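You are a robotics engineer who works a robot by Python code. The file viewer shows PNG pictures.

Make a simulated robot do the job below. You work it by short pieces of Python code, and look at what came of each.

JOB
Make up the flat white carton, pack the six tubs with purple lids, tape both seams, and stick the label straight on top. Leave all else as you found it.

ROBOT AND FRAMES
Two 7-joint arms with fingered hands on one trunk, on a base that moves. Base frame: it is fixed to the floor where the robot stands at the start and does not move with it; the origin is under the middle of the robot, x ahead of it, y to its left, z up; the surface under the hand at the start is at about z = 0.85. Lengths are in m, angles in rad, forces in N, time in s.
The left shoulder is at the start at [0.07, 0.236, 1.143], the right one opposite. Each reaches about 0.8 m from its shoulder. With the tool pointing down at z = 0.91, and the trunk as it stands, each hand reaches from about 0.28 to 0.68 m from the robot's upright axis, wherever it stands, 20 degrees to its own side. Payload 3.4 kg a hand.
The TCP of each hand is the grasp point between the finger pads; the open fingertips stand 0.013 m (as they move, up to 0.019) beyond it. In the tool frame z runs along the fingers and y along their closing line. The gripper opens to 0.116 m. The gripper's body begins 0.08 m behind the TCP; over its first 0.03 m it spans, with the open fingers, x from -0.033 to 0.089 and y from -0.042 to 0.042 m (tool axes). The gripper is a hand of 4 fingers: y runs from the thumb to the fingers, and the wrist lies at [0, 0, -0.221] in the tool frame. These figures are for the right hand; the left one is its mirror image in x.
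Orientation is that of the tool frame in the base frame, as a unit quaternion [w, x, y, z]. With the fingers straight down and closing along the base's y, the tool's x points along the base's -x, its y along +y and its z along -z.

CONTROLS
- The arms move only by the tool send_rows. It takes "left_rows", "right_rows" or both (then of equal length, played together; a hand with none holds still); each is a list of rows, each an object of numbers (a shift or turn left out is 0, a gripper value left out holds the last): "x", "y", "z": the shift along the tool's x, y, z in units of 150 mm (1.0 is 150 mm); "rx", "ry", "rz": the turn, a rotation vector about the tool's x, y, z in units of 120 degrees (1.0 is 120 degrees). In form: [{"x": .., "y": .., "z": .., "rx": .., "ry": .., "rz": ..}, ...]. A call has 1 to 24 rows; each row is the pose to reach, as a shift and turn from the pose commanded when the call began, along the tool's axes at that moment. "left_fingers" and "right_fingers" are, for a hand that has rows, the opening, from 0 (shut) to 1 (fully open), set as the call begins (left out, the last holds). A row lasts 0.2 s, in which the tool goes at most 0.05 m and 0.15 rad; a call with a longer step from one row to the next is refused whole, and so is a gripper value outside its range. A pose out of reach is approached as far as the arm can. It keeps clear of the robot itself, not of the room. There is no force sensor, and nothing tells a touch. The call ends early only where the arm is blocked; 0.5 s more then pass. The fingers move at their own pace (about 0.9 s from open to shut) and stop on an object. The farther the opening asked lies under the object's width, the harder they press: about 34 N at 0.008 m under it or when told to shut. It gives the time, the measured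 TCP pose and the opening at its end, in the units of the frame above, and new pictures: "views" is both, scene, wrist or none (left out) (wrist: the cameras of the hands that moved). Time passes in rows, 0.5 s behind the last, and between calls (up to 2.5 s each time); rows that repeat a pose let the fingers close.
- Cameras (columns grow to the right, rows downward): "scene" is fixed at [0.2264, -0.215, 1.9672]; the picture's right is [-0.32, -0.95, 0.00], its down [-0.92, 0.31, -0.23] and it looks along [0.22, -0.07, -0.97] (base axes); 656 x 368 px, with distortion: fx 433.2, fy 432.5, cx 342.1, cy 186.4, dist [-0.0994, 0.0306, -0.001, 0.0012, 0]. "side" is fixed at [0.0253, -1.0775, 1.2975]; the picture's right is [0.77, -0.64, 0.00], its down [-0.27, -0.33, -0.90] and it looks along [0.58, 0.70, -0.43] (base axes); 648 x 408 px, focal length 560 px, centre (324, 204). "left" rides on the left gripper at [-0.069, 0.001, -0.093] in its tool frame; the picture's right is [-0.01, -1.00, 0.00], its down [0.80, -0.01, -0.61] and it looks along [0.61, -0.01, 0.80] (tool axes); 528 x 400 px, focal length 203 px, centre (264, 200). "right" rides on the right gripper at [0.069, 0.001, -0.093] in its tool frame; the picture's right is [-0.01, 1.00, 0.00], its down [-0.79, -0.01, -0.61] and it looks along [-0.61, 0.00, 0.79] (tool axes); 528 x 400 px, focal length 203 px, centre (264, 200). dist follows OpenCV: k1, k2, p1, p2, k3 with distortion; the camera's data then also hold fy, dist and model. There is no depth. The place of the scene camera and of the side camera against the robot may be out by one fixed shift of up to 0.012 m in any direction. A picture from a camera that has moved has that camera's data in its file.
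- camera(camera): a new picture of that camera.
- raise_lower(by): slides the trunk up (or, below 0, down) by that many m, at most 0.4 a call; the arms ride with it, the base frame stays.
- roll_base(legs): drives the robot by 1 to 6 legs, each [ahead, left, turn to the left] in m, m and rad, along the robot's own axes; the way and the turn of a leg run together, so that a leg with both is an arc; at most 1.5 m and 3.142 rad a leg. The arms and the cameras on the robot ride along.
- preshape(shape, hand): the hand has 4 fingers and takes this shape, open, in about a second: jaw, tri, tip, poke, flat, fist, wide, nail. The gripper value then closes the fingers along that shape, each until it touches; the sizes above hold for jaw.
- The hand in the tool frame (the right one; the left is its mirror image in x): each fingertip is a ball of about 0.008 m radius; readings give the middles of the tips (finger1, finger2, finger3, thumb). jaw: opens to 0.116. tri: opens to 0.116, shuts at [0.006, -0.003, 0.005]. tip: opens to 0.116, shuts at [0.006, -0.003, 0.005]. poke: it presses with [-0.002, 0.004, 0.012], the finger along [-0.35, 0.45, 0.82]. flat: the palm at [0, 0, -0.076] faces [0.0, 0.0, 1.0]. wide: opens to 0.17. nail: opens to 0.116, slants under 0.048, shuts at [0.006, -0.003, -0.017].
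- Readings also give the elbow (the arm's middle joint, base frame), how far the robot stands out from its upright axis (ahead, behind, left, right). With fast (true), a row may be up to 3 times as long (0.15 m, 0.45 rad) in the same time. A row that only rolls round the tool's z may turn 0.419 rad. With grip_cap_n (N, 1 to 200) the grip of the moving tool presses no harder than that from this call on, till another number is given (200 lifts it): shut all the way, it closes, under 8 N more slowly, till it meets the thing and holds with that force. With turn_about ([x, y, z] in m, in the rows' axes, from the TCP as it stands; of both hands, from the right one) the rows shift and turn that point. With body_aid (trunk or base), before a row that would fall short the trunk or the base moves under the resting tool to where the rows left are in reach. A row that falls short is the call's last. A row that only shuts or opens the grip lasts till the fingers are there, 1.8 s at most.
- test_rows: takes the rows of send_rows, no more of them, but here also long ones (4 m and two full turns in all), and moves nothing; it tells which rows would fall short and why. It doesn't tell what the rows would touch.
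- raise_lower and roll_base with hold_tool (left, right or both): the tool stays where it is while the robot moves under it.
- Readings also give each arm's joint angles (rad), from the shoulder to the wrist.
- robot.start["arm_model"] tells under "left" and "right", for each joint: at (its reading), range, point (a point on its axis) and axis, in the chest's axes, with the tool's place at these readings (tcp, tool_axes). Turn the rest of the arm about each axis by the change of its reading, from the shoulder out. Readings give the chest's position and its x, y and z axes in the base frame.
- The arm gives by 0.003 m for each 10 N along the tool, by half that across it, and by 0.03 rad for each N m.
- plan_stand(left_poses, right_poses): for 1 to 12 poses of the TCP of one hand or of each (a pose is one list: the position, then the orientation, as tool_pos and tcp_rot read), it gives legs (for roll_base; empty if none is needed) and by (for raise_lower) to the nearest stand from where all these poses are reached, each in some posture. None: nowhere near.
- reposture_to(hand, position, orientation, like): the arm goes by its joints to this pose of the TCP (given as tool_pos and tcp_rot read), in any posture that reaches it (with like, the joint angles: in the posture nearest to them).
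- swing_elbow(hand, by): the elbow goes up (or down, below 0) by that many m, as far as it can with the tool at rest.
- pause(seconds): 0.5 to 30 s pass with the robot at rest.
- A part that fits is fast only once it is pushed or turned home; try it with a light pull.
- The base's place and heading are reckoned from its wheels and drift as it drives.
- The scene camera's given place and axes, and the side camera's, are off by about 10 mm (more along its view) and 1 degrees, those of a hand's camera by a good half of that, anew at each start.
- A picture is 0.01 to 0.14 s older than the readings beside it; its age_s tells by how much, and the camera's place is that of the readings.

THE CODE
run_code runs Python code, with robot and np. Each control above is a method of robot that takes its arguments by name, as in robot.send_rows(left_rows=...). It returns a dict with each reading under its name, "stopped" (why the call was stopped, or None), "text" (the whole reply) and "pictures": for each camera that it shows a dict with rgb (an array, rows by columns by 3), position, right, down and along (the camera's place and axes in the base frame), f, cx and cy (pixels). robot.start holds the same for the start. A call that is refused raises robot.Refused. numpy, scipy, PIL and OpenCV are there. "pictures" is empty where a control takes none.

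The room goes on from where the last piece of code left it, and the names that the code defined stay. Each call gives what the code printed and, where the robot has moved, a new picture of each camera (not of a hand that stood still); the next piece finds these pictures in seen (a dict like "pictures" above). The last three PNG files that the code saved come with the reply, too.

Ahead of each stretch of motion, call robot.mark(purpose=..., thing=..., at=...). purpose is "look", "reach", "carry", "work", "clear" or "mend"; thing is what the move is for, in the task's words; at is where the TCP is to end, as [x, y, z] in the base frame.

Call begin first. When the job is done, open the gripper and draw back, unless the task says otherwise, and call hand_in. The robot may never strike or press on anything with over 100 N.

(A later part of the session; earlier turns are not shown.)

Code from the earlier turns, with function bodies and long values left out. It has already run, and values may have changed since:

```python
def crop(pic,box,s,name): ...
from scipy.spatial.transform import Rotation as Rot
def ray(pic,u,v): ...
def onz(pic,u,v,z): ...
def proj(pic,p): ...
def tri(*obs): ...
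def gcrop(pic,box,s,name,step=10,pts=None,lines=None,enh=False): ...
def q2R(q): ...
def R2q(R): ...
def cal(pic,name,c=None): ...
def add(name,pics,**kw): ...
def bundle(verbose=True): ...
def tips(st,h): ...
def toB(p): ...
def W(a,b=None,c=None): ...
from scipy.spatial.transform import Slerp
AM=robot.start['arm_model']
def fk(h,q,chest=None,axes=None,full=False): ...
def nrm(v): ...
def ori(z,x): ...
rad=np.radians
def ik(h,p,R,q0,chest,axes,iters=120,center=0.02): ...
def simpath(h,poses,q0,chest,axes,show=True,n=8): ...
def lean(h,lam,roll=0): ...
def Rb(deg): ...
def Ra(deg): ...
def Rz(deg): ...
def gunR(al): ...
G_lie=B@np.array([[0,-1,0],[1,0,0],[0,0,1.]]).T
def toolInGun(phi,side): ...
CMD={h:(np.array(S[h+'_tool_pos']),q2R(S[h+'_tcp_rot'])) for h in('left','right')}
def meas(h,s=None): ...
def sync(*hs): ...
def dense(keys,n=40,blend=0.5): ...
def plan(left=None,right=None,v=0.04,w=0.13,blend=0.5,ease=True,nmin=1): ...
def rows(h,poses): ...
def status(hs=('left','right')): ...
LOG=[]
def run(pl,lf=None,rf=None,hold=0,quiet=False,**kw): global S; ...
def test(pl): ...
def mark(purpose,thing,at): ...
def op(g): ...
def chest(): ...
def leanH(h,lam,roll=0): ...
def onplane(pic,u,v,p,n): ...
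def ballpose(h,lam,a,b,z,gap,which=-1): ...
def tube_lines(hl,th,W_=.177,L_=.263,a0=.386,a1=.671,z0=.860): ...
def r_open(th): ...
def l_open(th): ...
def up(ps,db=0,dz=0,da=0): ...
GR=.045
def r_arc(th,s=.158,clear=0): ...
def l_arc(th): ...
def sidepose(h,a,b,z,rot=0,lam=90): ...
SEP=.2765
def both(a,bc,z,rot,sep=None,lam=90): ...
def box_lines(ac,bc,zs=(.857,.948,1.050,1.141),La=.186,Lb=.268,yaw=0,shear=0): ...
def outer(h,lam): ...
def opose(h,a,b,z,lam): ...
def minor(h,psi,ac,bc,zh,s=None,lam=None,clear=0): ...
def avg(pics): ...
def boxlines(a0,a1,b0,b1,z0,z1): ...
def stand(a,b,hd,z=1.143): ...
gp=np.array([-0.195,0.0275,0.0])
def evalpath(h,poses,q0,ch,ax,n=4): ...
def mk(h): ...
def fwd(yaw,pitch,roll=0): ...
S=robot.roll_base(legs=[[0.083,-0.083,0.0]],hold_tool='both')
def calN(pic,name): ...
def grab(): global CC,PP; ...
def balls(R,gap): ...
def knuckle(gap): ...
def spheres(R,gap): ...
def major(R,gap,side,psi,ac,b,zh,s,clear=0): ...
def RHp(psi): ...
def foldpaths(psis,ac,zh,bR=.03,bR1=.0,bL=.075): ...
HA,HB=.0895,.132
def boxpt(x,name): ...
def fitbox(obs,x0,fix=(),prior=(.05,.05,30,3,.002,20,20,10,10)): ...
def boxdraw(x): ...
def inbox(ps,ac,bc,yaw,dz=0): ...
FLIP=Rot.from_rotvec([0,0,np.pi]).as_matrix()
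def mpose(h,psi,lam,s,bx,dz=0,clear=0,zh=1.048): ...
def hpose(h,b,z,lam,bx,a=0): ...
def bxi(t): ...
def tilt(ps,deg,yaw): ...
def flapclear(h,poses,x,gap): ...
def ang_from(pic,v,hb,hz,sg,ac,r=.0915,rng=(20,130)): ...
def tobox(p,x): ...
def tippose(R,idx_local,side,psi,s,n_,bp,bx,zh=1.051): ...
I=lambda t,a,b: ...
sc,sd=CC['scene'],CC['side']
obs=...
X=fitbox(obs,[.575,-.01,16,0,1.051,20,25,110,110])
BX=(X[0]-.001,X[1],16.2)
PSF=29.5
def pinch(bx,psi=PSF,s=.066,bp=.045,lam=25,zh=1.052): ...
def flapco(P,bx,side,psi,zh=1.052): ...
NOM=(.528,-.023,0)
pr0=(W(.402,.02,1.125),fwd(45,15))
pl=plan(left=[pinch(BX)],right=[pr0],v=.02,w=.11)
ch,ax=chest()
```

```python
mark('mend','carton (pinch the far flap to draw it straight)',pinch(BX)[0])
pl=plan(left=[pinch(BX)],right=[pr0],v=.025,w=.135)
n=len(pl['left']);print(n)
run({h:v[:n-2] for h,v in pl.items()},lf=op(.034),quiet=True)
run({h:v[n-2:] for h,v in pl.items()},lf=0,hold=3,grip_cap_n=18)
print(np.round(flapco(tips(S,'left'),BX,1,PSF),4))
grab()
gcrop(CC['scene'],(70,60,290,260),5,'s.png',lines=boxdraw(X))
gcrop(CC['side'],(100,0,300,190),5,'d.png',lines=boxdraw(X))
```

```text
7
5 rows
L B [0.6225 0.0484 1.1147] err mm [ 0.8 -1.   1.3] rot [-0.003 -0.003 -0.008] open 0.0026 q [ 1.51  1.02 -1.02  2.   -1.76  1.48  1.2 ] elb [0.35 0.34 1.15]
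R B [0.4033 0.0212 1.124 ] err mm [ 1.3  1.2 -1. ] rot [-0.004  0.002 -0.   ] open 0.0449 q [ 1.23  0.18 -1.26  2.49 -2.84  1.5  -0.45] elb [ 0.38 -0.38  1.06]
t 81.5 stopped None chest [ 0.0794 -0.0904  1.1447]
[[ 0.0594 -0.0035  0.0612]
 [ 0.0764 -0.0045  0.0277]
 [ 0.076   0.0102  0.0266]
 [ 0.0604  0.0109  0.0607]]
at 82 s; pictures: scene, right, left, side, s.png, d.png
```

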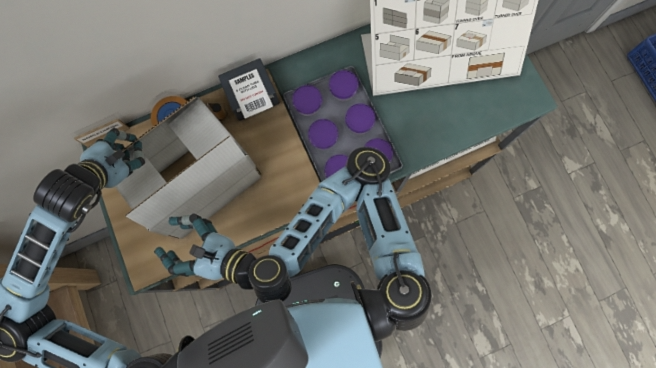

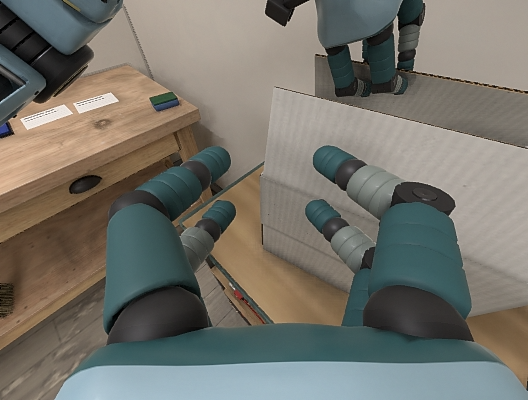

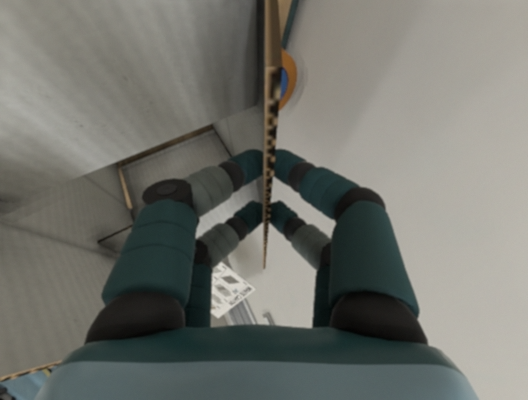

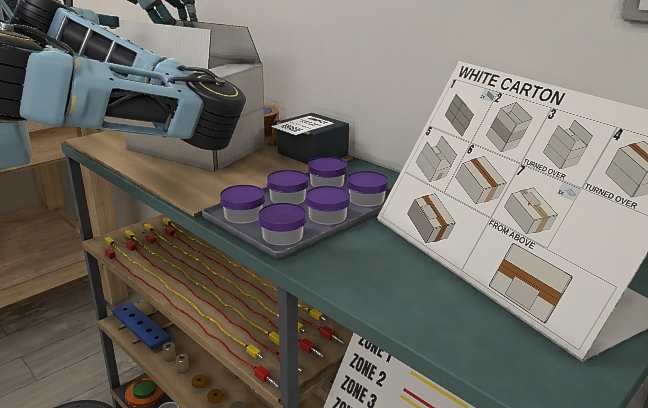

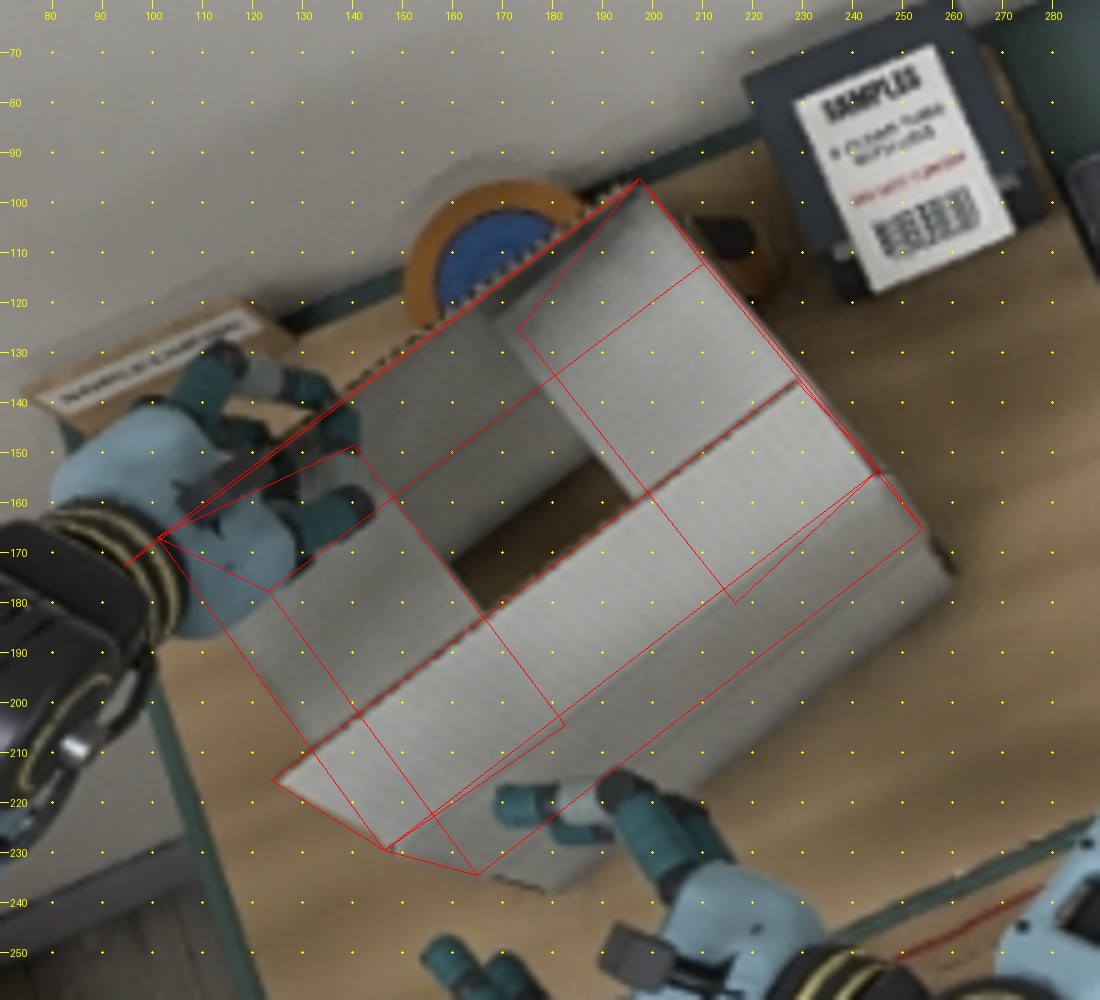

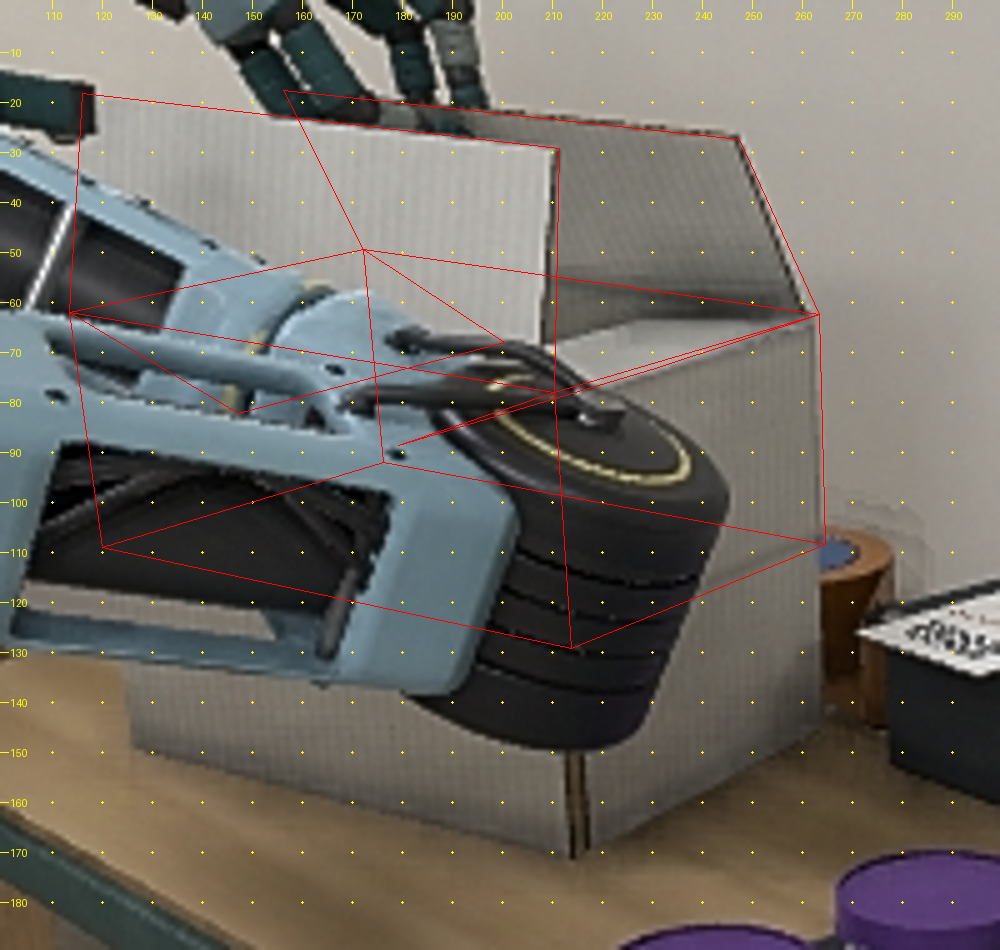

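```python
RR=.0115
def gunpose(bx,bp,z,al,ap=0,TG=None,g=None):
    "tool pose for roller centre at box coords (ap,bp), height z, handle angle al"
    TG=toolInGun(30,1) if TG is None else TG; g=gp if g is None else g
    G=gunR(al); return inbox((W(ap,bp,z)+G@g,G@TG),*bx)
def tapepath(bx,top):
    e=.134+RR
    return [('pre',*gunpose(bx,-e-.02,top-.05,94)),('press',*gunpose(bx,-e,top-.05,94)),('up',*gunpose(bx,-e,top,92)),('c1',*gunpose(bx,-.134,top+RR,80)),
      ('t1',*gunpose(bx,-.05,top+RR,72)),('t2',*gunpose(bx,.05,top+RR,62)),('t3',*gunpose(bx,.134,top+RR,45)),('c2',*gunpose(bx,e,top,28)),('down',*gunpose(bx,e,top-.05,20)),('cut',*gunpose(bx,e+.005,top-.055,65))]
def armsph(h,q,ch,ax,gap=.045):
    p,R,pts,axs=fk(h,q,ch,ax,True); sh,el,wr=pts[1],pts[3],pts[5]; o=[];r=[]
    for f in np.linspace(0,1,6): o.append(sh+(el-sh)*f); r.append(.055)
    r[-1]=.068
    for f in np.linspace(0,1,7)[1:]: o.append(el+(wr-el)*f); r.append(.048)
    r[-1]=.06
    for z,rr in((-.17,.04),(-.135,.04),(-.10,.042)): o.append(p+R[:,2]*z); r.append(rr)
    sx=1 if h=='right' else -1
    o.append(p+R@[sx*.072,0,-.097]); r.append(.02); o.append(p+R@[sx*.05,0,-.115]); r.append(.012)
    oo,rr=spheres(R,gap); o+=list(oo+p); r+=list(rr)
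    ky,kz=knuckle(gap)
    for a in(1,-1):
        for b in(1,-1): o.append(p+R@[a*.019,b*(ky+.028)/2,(kz-.08)/2]); r.append(.012)
    return np.array(o),np.array(r)
def gunsph(p,R,TG=None,g=None):
    TG=toolInGun(30,1) if TG is None else TG; g=gp if g is None else g
    G=R@TG.T; o0=p-G@g
    L=[((0,0,w),.012) for w in(-.018,0,.018)]+[((-.1065,.058,0),.06)]+[((u,.02,0),.03) for u in(-.03,-.06)]+[((u,.0275,0),.018) for u in np.arange(-.16,-.3,-.025)]
    return np.array([o0+G@np.array(x) for x,_ in L]),np.array([r for _,r in L])
def sdist(A,Bb):
    D=np.linalg.norm(A[0][:,None]-Bb[0][None],axis=2)-A[1][:,None]-Bb[1][None]; i,j=np.unravel_index(D.argmin(),D.shape); return round(float(D.min()),3),int(i),int(j)
ch,ax=chest()
def holdpose(bx,top,bp=0,yaw=45,pitch=15,ap=0,gap=.045,press=0):
    R=fwd(yaw,pitch); ob=balls(R,gap); lo=ob[np.argsort(ob[:,2])[:2]].mean(0)
    return inbox((W(ap,bp,top+.008-press)-lo,R),*bx)
for bx in[(.528,-.023,0),(.528,-.023,-8),(.51,0,-8)]:
    print(bx)
    qR,e,el=ik('right',*holdpose(bx,1.054,0.0),S['right_joint angles'],ch,ax,center=0.002); print('R',np.round(qR,2),round(e,4),toB(el))
    AR=armsph('right',qR,ch,ax)
    q=np.array(S['left_joint angles']); g0=G_lie@toolInGun(30,1)
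    q,e,_=ik('left',W(.70,.07,1.0),g0,q,ch,ax); print('L grip',np.round(q,2),round(e,4))
    tp=tapepath(bx,1.054); p0,R0=fk('left',q,ch,ax)
    for nm,p,R in tp:
        sl=Slerp([0,1],Rot.from_matrix([R0,R]))
        for s in np.linspace(0,1,7)[1:]: q,e,el=ik('left',p0+(p-p0)*s,sl(s).as_matrix(),q,ch,ax,iters=40)
        p0,R0=p,R
        print(f'{nm:6s} e {e:.3f}',np.round(q,2),np.round(toB(el),2),'arm',sdist(armsph('left',q,ch,ax,.021),AR),'gun',sdist(gunsph(p,R),AR))
```

```text
(0.528, -0.023, 0)
R [ 1.14  0.51 -1.23  2.26 -2.76  0.96 -0.63] 0.0 [ 0.3452 -0.4635  1.0482]
L grip [ 1.43  0.66 -1.11  0.99 -1.39  1.61  0.44] 0.0001
pre    e 0.000 [ 2.3  -0.09 -1.61  1.61 -1.87  1.69  0.12] [0.36 0.07 1.32] arm (0.037, 14, 11) gun (0.053, 3, 10)
press  e 0.000 [ 2.4  -0.02 -1.69  1.7  -1.78  1.61  0.16] [0.35 0.09 1.34] arm (0.029, 14, 11) gun (0.046, 3, 11)
up     e 0.000 [ 2.47  0.02 -1.64  1.63 -1.72  1.61  0.06] [0.34 0.1  1.36] arm (0.072, 14, 11) gun (0.042, 3, 11)
c1     e 0.000 [ 2.46  0.3  -1.59  1.87 -1.75  1.55  0.21] [0.34 0.17 1.35] arm (0.056, 22, 15) gun (0.031, 5, 14)
t1     e 0.000 [ 2.39  0.78 -1.51  2.21 -1.78  1.52  0.18] [0.33 0.29 1.3 ] arm (0.059, 23, 15) gun (-0.025, 4, 22)
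t2     e 0.000 [ 2.22  1.4  -1.33  2.4  -1.69  1.36 -0.1 ] [0.25 0.4  1.2 ] arm (0.134, 27, 15) gun (-0.015, 4, 23)
t3     e 0.000 [ 2.05  1.98 -1.31  2.31 -1.35  1.   -0.58] [0.12 0.41 1.11] arm (0.217, 23, 23) gun (0.076, 4, 23)
c2     e 0.000 [ 2.01  2.21 -1.54  2.24 -1.05  0.78 -0.88] [0.06 0.38 1.09] arm (0.247, 23, 23) gun (0.097, 4, 23)
down   e 0.000 [ 1.98  2.33 -1.8   2.21 -0.82  0.64 -1.22] [0.04 0.37 1.07] arm (0.251, 23, 23) gun (0.112, 4, 35)
cut    e 0.000 [ 1.44  1.96 -0.81  2.49 -1.57  0.94 -0.48] [0.11 0.4  1.18] arm (0.158, 24, 23) gun (0.049, 3, 23)
(0.528, -0.023, -8)
R [ 1.61  0.47 -1.62  2.27 -2.86  1.06 -0.09] 0.0002 [ 0.3691 -0.456   1.1531]
L grip [ 1.43  0.66 -1.11  0.99 -1.39  1.61  0.44] 0.0001
pre    e 0.000 [ 2.3   0.   -1.55  1.79 -1.88  1.66  0.12] [0.37 0.09 1.33] arm (0.029, 14, 10) gun (0.032, 3, 9)
press  e 0.000 [ 2.4   0.07 -1.62  1.86 -1.8   1.57  0.14] [0.35 0.11 1.35] arm (0.029, 14, 11) gun (0.036, 3, 9)
up     e 0.000 [ 2.46  0.12 -1.57  1.79 -1.73  1.56  0.04] [0.34 0.13 1.36] arm (0.072, 14, 11) gun (0.033, 3, 9)
c1     e 0.000 [ 2.42  0.4  -1.51  1.98 -1.76  1.5   0.14] [0.35 0.2  1.34] arm (0.056, 22, 15) gun (0.031, 5, 14)
t1     e 0.000 [ 2.31  0.88 -1.43  2.25 -1.76  1.43  0.03] [0.33 0.31 1.28] arm (0.058, 23, 15) gun (-0.025, 4, 22)
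t2     e 0.000 [ 2.12  1.44 -1.28  2.33 -1.62  1.22 -0.31] [0.24 0.4  1.18] arm (0.133, 27, 15) gun (-0.015, 4, 23)
t3     e 0.000 [ 1.95  1.86 -1.33  2.14 -1.2   0.93 -0.82] [0.14 0.41 1.13] arm (0.217, 23, 23) gun (0.076, 4, 23)
c2     e 0.000 [ 1.9   2.01 -1.54  2.02 -0.81  0.77 -1.14] [0.11 0.4  1.12] arm (0.23, 0, 11) gun (0.097, 4, 23)
down   e 0.000 [ 1.88  2.07 -1.79  1.98 -0.53  0.68 -1.48] [0.09 0.4  1.11] arm (0.23, 0, 11) gun (0.112, 4, 35)
cut    e 0.000 [ 1.42  1.88 -0.87  2.35 -1.47  0.86 -0.72] [0.14 0.41 1.17] arm (0.158, 24, 23) gun (0.049, 3, 23)
(0.51, 0, -8)
R [ 1.67  0.37 -1.66  2.27 -2.86  1.14 -0.01] 0.0002 [ 0.3798 -0.4294  1.1685]
L grip [ 1.43  0.66 -1.11  0.99 -1.39  1.61  0.44] 0.0001
pre    e 0.000 [ 2.32  0.07 -1.52  1.91 -1.85  1.69  0.16] [0.37 0.11 1.33] arm (0.021, 14, 9) gun (0.024, 3, 9)
press  e 0.000 [ 2.43  0.14 -1.6   1.98 -1.77  1.59  0.18] [0.35 0.13 1.35] arm (0.025, 14, 10) gun (0.028, 3, 9)
up     e 0.000 [ 2.49  0.2  -1.55  1.9  -1.7   1.59  0.07] [0.34 0.15 1.36] arm (0.071, 42, 9) gun (0.023, 3, 9)
c1     e 0.000 [ 2.44  0.48 -1.48  2.08 -1.72  1.53  0.15] [0.34 0.22 1.34] arm (0.056, 22, 15) gun (0.031, 5, 14)
t1     e 0.000 [ 2.31  0.97 -1.38  2.32 -1.71  1.45  0.01] [0.32 0.33 1.27] arm (0.058, 23, 15) gun (-0.025, 4, 22)
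t2     e 0.000 [ 2.11  1.55 -1.23  2.36 -1.53  1.23 -0.39] [0.22 0.41 1.17] arm (0.133, 27, 15) gun (-0.015, 4, 23)
t3     e 0.000 [ 1.97  1.94 -1.32  2.12 -1.12  0.98 -0.91] [0.12 0.41 1.12] arm (0.201, 0, 11) gun (0.076, 4, 23)
c2     e 0.000 [ 1.93  2.07 -1.54  1.99 -0.78  0.86 -1.2 ] [0.09 0.4  1.11] arm (0.201, 0, 11) gun (0.098, 4, 23)
down   e 0.000 [ 1.91  2.13 -1.79  1.94 -0.53  0.77 -1.5 ] [0.08 0.39 1.1 ] arm (0.201, 0, 11) gun (0.112, 4, 35)
cut    e 0.000 [ 1.48  2.   -0.93  2.36 -1.33  0.84 -0.86] [0.1  0.4  1.17] arm (0.158, 24, 23) gun (0.049, 3, 23)
at 82 s; pictures: none, as the robot has not moved
```

```python
mark('carry','carton (draw it straight on the board)',pinch(NOM)[0])
mid=tuple((np.array(BX)+np.array(NOM))/2)
pl=plan(left=[pinch(mid),pinch(NOM)],v=.012,w=.06)
run(pl)
grab()
Xn=np.array(X); Xn[:3]=NOM
gcrop(CC['scene'],(70,80,290,280),5,'s.png',lines=boxdraw(Xn))
gcrop(CC['side'],(80,0,300,200),5,'d.png',lines=boxdraw(Xn))
```

```text
6 rows
L B [0.5842 0.0237 1.1146] err mm [ 1.4 -0.4  1.2] rot [-0.006  0.004 -0.001] open 0.0035 q [ 1.47  1.06 -0.96  2.06 -1.59  1.42  0.98] elb [0.34 0.35 1.14]
t 83.2 stopped None chest [ 0.0793 -0.0905  1.1448]
at 83 s; pictures: scene, left, side, s.png, d.png
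```

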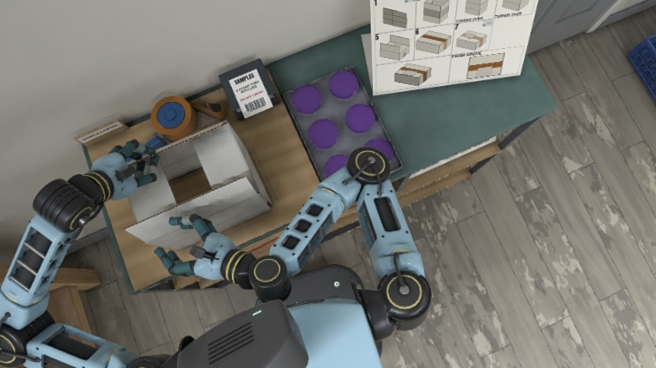

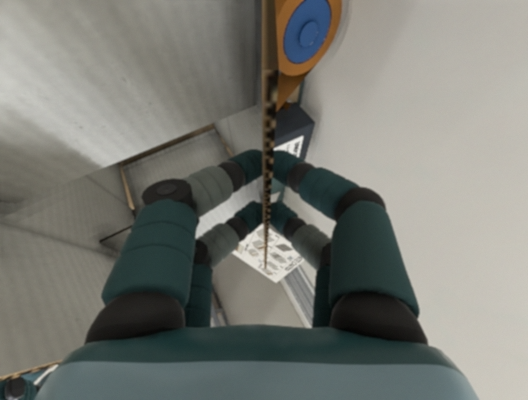

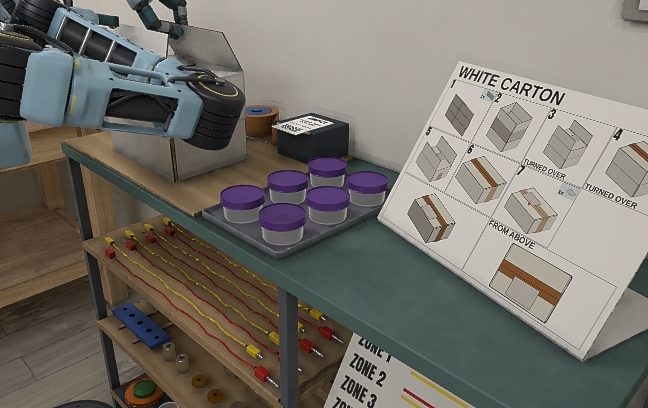

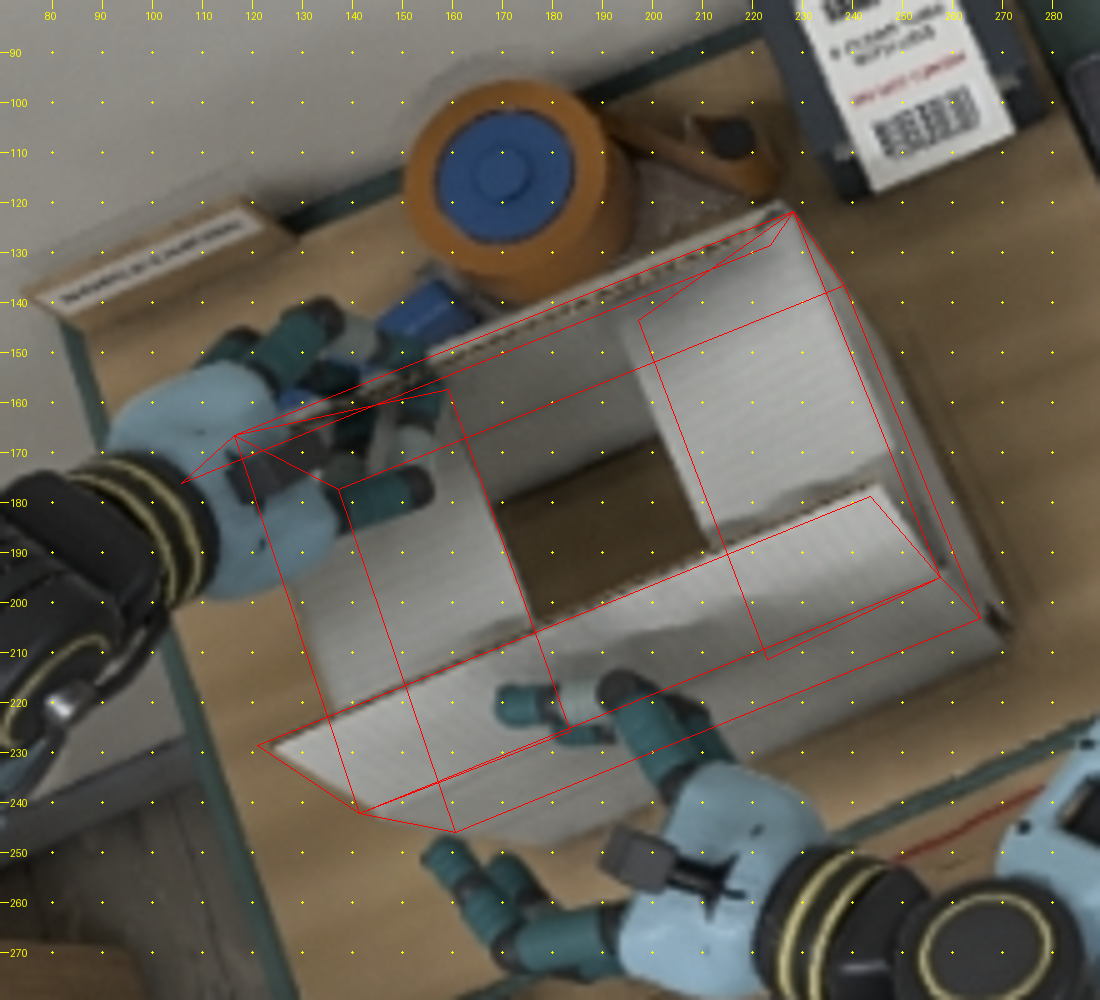

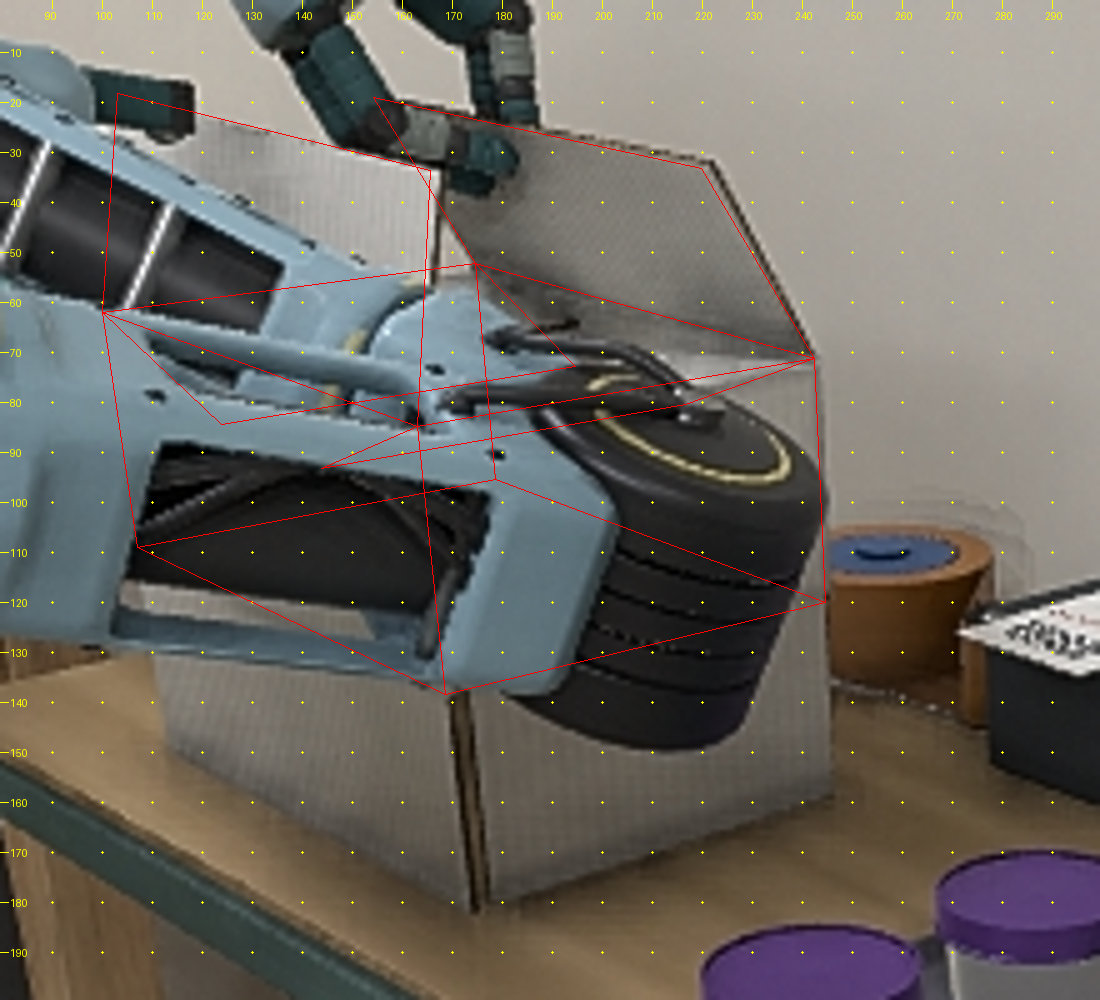

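```python
mark('reach','long flaps of the carton',W(.518,.055,1.125))
S=robot.preshape(shape='wide',hand='left'); LOG.append(S)
status(); print(np.round(S['left_fingertips'],4))
grab()
gcrop(CC['scene'],(70,80,290,280),5,'s.png',lines=boxdraw(Xn))
gcrop(CC['side'],(80,0,300,200),5,'d.png',lines=boxdraw(Xn))
```

```text
L B [0.5842 0.0237 1.1149] err mm [ 1.4 -0.4  1.5] rot [-0.005  0.003 -0.004] open 0.166 q [ 1.47  1.06 -0.96  2.06 -1.59  1.42  0.98] elb [0.34 0.35 1.15]
R B [0.4029 0.0209 1.1244] err mm [ 0.9  0.9 -0.6] rot [-0.004  0.002 -0.   ] open 0.0449 q [ 1.23  0.18 -1.26  2.49 -2.84  1.5  -0.45] elb [ 0.38 -0.38  1.06]
t 84.2 stopped None chest [ 0.0792 -0.0905  1.1448]
[[-0.0192  0.0909 -0.0108]
 [ 0.019   0.0866 -0.0071]
 [ 0.0188 -0.0892 -0.0092]
 [-0.0184 -0.089  -0.0094]]
at 84 s; pictures: scene, left, side, s.png, d.png
```

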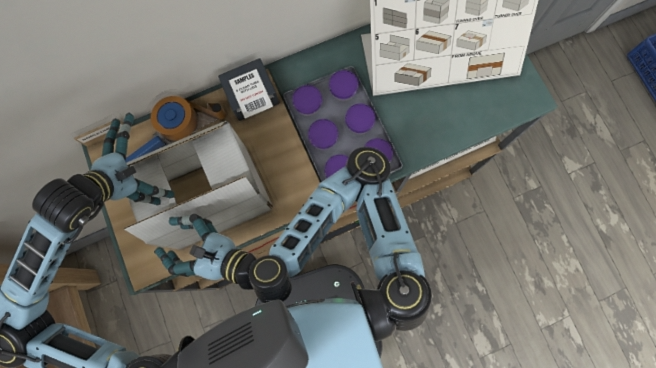

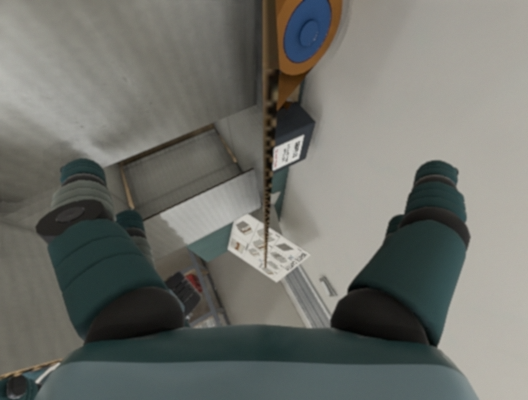

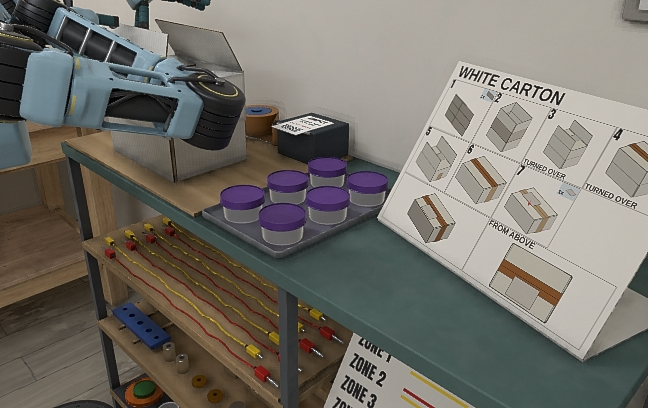

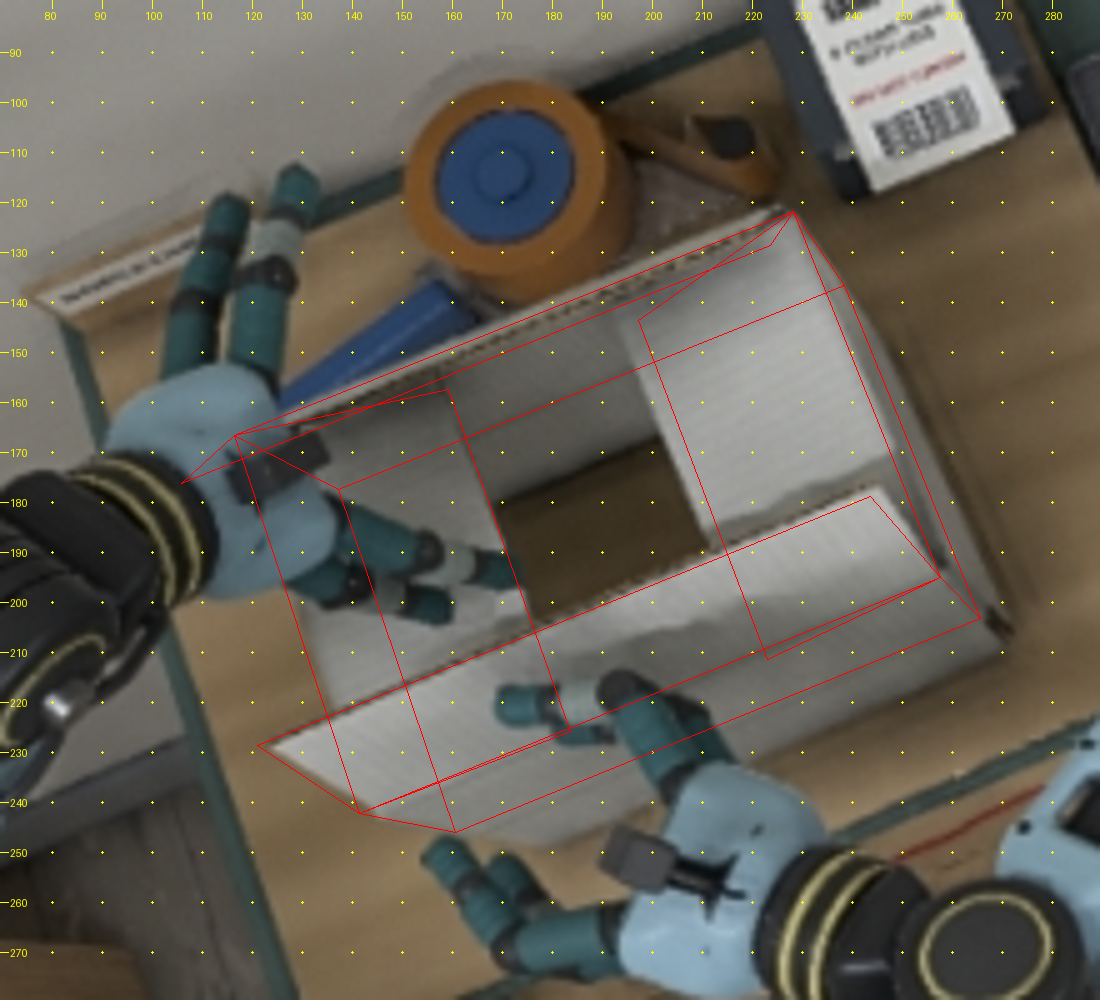

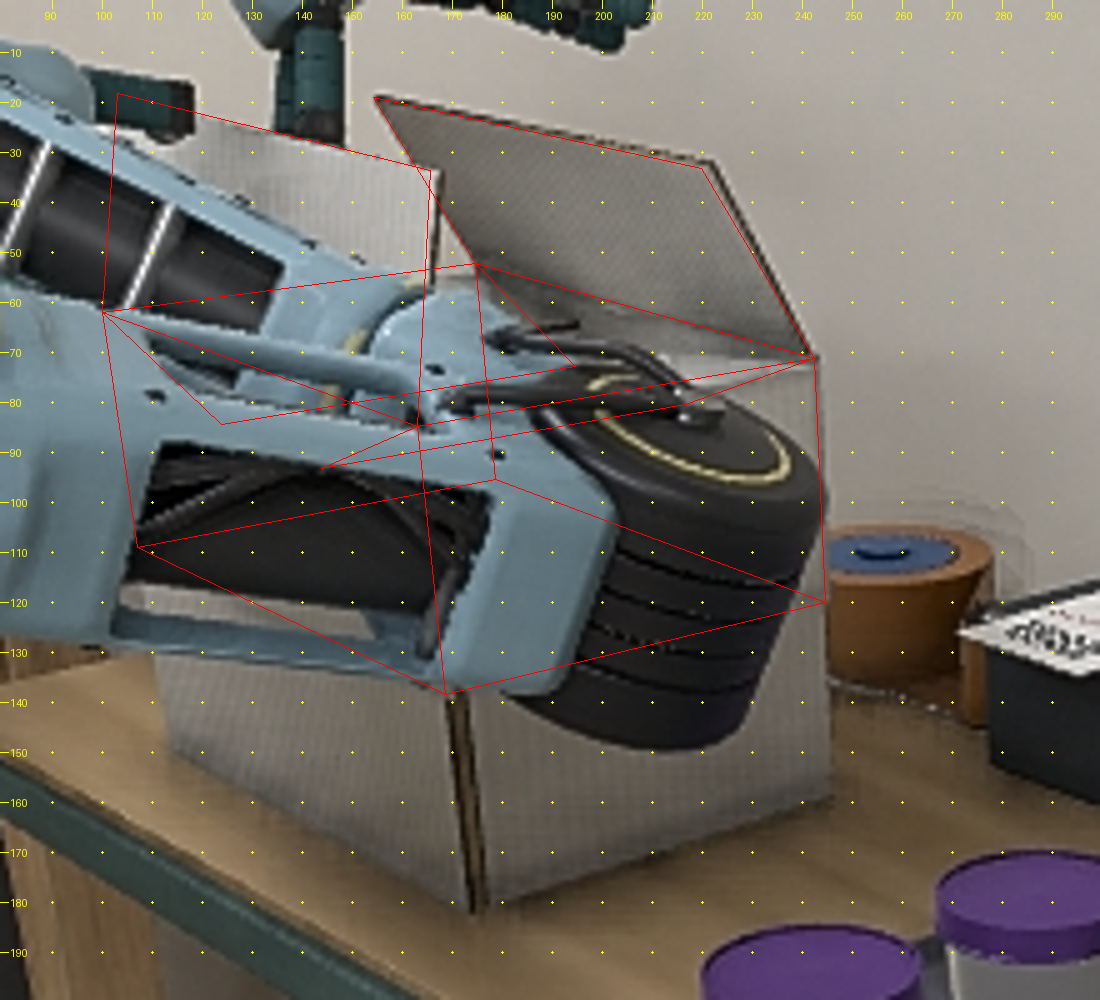

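```python
p,R=meas('left'); print('cam',toB(p+R@[-.069,0,-.093]),proj(CC['scene'],p+R@[-.069,0,-.093]),toB(R[:,0]),toB(R[:,1]),toB(R[:,2]), toB(CC['left']['position']))
sc,sd=CC['scene'],CC['side']
obs=[(sc,'hFR',227.5,121),(sc,'tNR',245,176.5),(sc,'tNL',123.5,228.5),(sc,'hNR',259,194),(sc,'bNR',271,207),(sd,'bNR',174.5,182),(sd,'bNL',113,148.5),(sd,'bFR',246,158.5),(sd,'tNR',167.5,33.5),(sd,'tFR',222,32),(sd,'hFR',243,70.5),(sd,'tFL',154.5,19)]
X=fitbox(obs,[.53,-.023,0,-1,1.052,11,29,110,110])
for n in('right',):
    gcrop(CC[n],(100,0,528,330),3,'h.png',step=20,lines=boxdraw(X))
```

```text
cam [0.5576 0.1259 1.1625] [[ 90.249  184.3975]] [-0.2104 -0.9037  0.373 ] [-0.8719  0.0009 -0.4897] [ 0.4422 -0.4282 -0.7881] [0.5536 0.1272 1.167 ]
box [  0.5282  -0.0246   1.5626  -1.6073   1.0521  10.9633  27.8549 110.     110.    ] res px [-0.1 -0.1 -0.1  0.4 -0.5  0.3 -0.1 -0.9  0.1  1.5  0.   0.5  0.7  0.9 -0.1  1.5  0.5  0.2  0.   0.2  0.2  0.4 -0.3 -0.7]
at 84 s; pictures: h.png
```

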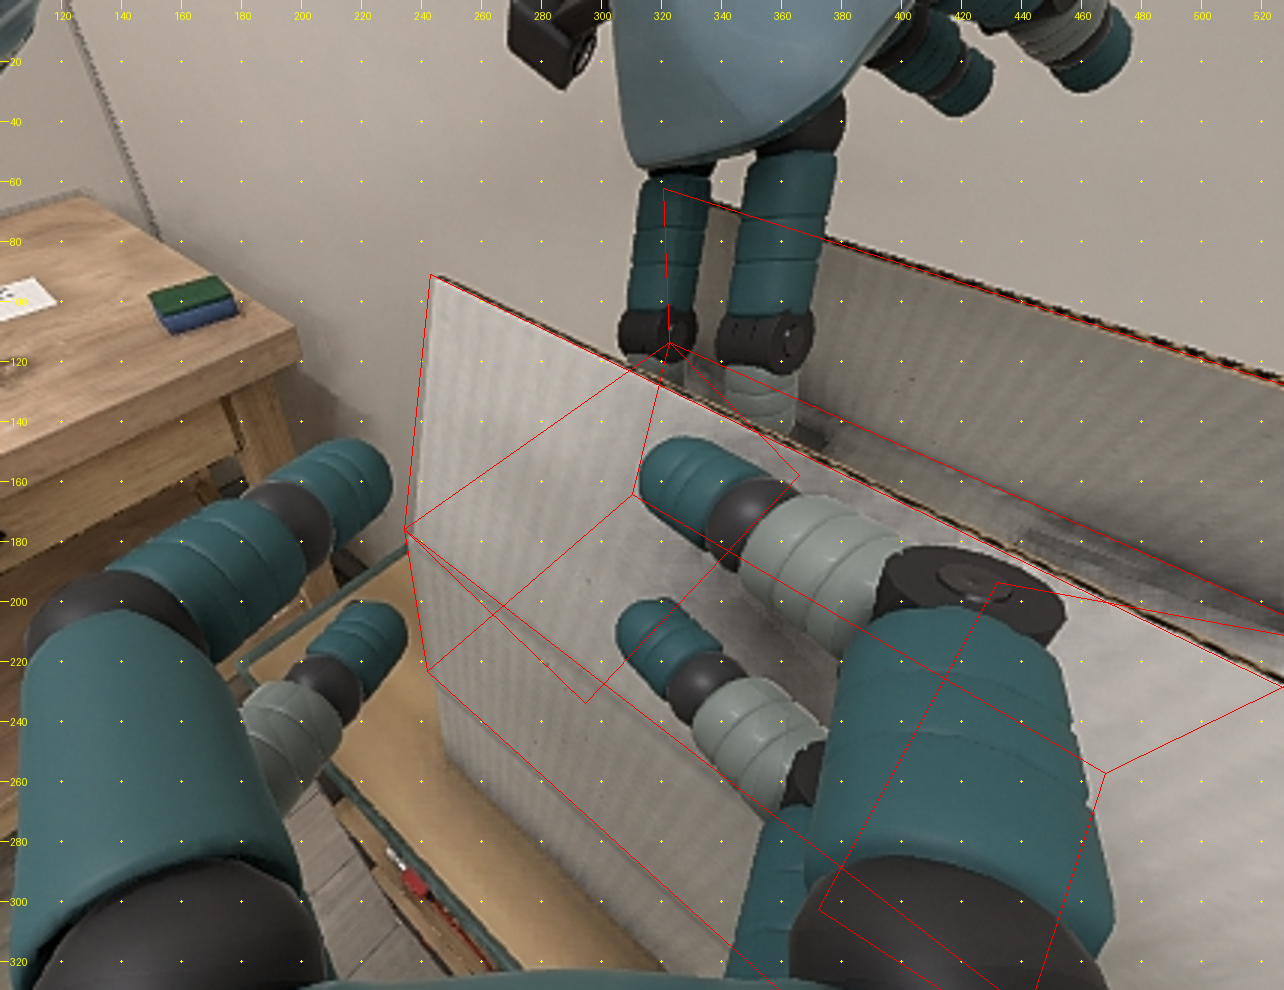

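```python
BX=(.528,-.0246,0)
def fork(bx,a,bp,z,tl=0,lam=22,yo=0,tz=.005):
    "left hand: point (x=-.019,y=yo,z=tz) of the tool at box (a,bp,z)"
    R=Rb(tl)@outer('left',lam); return inbox((W(a,bp,z)-R@[-.019,yo,tz],R),*bx)
nb=dict(yo=.091,tz=-.011)
print(toB(outer('left',22)[:,1]))
keys=[fork(BX,-.043,.075,1.14,-16,24,**nb),fork(BX,-.072,.088,1.166,-6,23,**nb),fork(BX,-.104,.095,1.156,1,22,**nb),fork(BX,-.104,.095,1.123,4,22,**nb)]
pr1=(W(.398,-.02,1.13),fwd(45,15))
pl=plan(left=keys,right=[pr1],v=.03,w=.11)
ft=np.array(S['left_fingertips'])
for (p,R),(p2,R2) in zip(pl['left'],pl['right']):
    T=p+ft@R.T; o,r=spheres(R2,.045)
    print(np.round(flapco(T[:2],BX,-1,11)[:,:2].ravel(),3),np.round(flapco(T[2:],BX,1,28)[:,:2].ravel(),3),sdist((T,np.full(4,.008)),(o+p2,r)))
r=test(pl)
```

```text
[-1. -0.  0.]
[ 0.046 -0.052  0.058 -0.048] [0.096 0.091 0.08  0.091] (0.059, 1, 12)
[ 0.072 -0.039  0.085 -0.036] [0.107 0.098 0.092 0.096] (0.048, 1, 0)
[ 0.096 -0.025  0.109 -0.024] [0.116 0.101 0.101 0.097] (0.042, 1, 0)
[ 0.108 -0.007  0.12  -0.007] [0.119 0.091 0.105 0.086] (0.041, 1, 0)
[0.111 0.012 0.123 0.011] [0.117 0.072 0.104 0.066] (0.043, 1, 0)
[0.099 0.031 0.11  0.029] [0.106 0.044 0.094 0.037] (0.037, 1, 6)
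[0.077 0.03  0.088 0.027] [0.08  0.028 0.069 0.021] (0.034, 1, 6)
[0.067 0.028 0.078 0.025] [0.069 0.022 0.057 0.014] (0.038, 1, 6)
8 rows: right hand would fall short: row 3, 4, 5, 6, 7, 8 (row 3: joint 4, 5 at its end (1 is at the shoulder); short by 0.003 m and 0.0 rad; the last pose is in reach with the trunk moved by -0.1 m; with body_aid the robot looks for a place from which the rows are in reach)
left fingertips at the last pose, as now bent (base frame): [[0.416, 0.111, 1.124], [0.424, 0.075, 1.134], [0.6, 0.092, 1.123], [0.595, 0.126, 1.11]]
right fingertips at the last pose, as now bent (base frame): [[0.428, 0.005, 1.148], [0.423, -0.002, 1.111], [0.375, 0.038, 1.111], [0.382, 0.045, 1.148]]
at 84 s; pictures: scene, side
```

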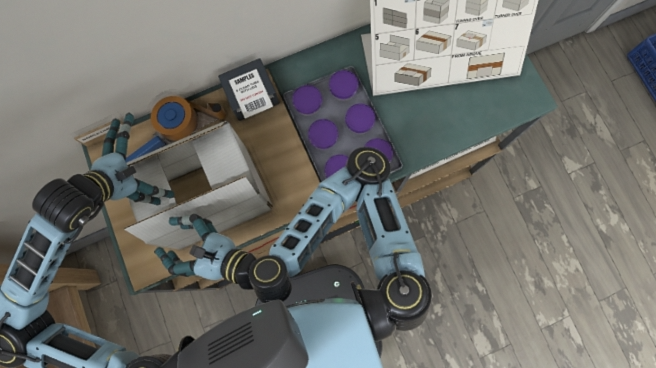

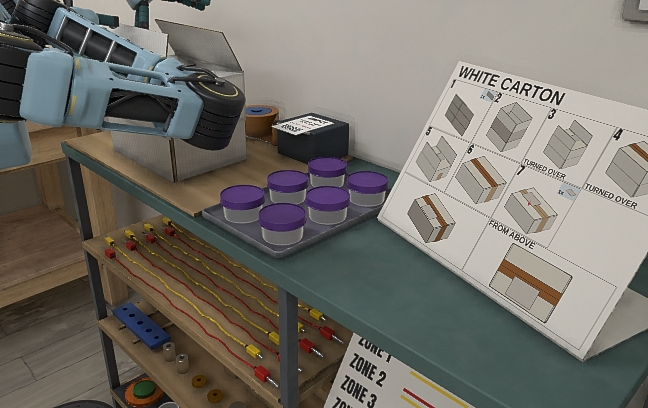

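```python
keys=[fork(BX,-.043,.078,1.142,-16,24,**nb),fork(BX,-.072,.092,1.168,-6,23,**nb),fork(BX,-.104,.099,1.158,1,22,**nb),fork(BX,-.104,.099,1.123,4,22,**nb)]
pl=plan(left=keys,v=.03,w=.11)
p2,R2=CMD['right']
for (p,R) in pl['left']:
    T=p+ft@R.T; o,r=spheres(R2,.045)
    print(np.round(flapco(T[:2],BX,-1,11)[:,:2].ravel(),3),sdist((T,np.full(4,.008)),(o+p2,r)))
r=test(pl)
```

```text
[ 0.046 -0.052  0.059 -0.047] (0.058, 1, 12)
[ 0.074 -0.039  0.087 -0.036] (0.046, 1, 0)
[ 0.098 -0.025  0.111 -0.023] (0.04, 1, 0)
[ 0.11  -0.006  0.123 -0.006] (0.036, 1, 0)
[0.112 0.014 0.124 0.013] (0.032, 1, 0)
[0.1   0.032 0.111 0.03 ] (0.024, 1, 0)
[0.077 0.03  0.088 0.027] (0.016, 1, 0)
[0.067 0.028 0.078 0.025] (0.018, 1, 0)
8 rows: every row is in reach
left fingertips at the last pose, as now bent (base frame): [[0.415, 0.115, 1.124], [0.424, 0.079, 1.134], [0.599, 0.096, 1.124], [0.594, 0.13, 1.11]]
at 84 s; pictures: scene, side
```

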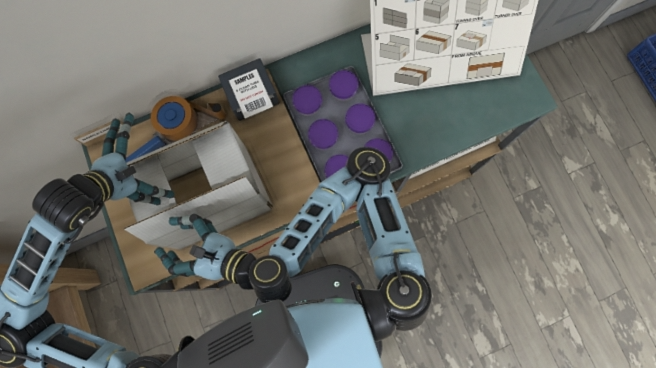

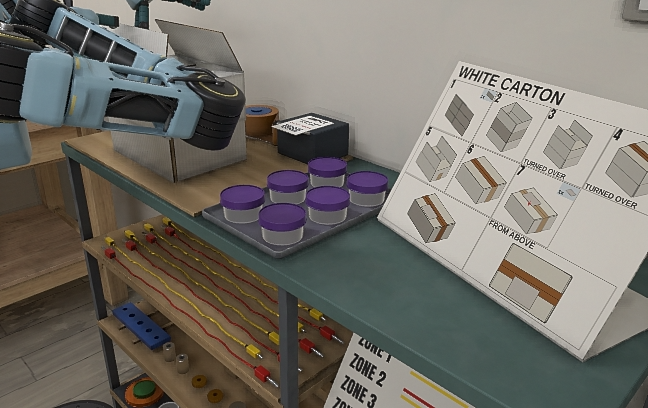

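```python
pl=plan(left=keys,v=.026,w=.11)
run(pl)
print(np.round(S['left_fingertips'],4))
T=tips(S,'left'); print(np.round(flapco(T[:2],BX,-1,11),3),np.round(flapco(T[2:],BX,1,28),3))
grab()
gcrop(CC['scene'],(70,80,290,280),5,'s.png',lines=boxdraw(X))
gcrop(CC['side'],(80,0,300,200),5,'d.png',lines=boxdraw(X))
```

```text
8 rows
L B [0.5159 0.0527 1.1149] err mm [1.4 0.  1.3] rot [-0.005  0.003  0.003] open 0.1671 q [ 1.59  0.99 -1.03  1.82 -1.13  1.8   1.09] elb [0.36 0.33 1.16]
t 87.0 stopped None chest [ 0.0784 -0.0911  1.1456]
[[-0.0188  0.0923 -0.0109]
 [ 0.0192  0.095  -0.0141]
 [ 0.0183 -0.0944 -0.014 ]
 [-0.0185 -0.092  -0.012 ]]
[[0.068 0.028 0.099]
 [0.085 0.033 0.065]] [[0.07  0.03  0.066]
 [0.058 0.02  0.099]]
at 87 s; pictures: scene, left, side, s.png, d.png
```

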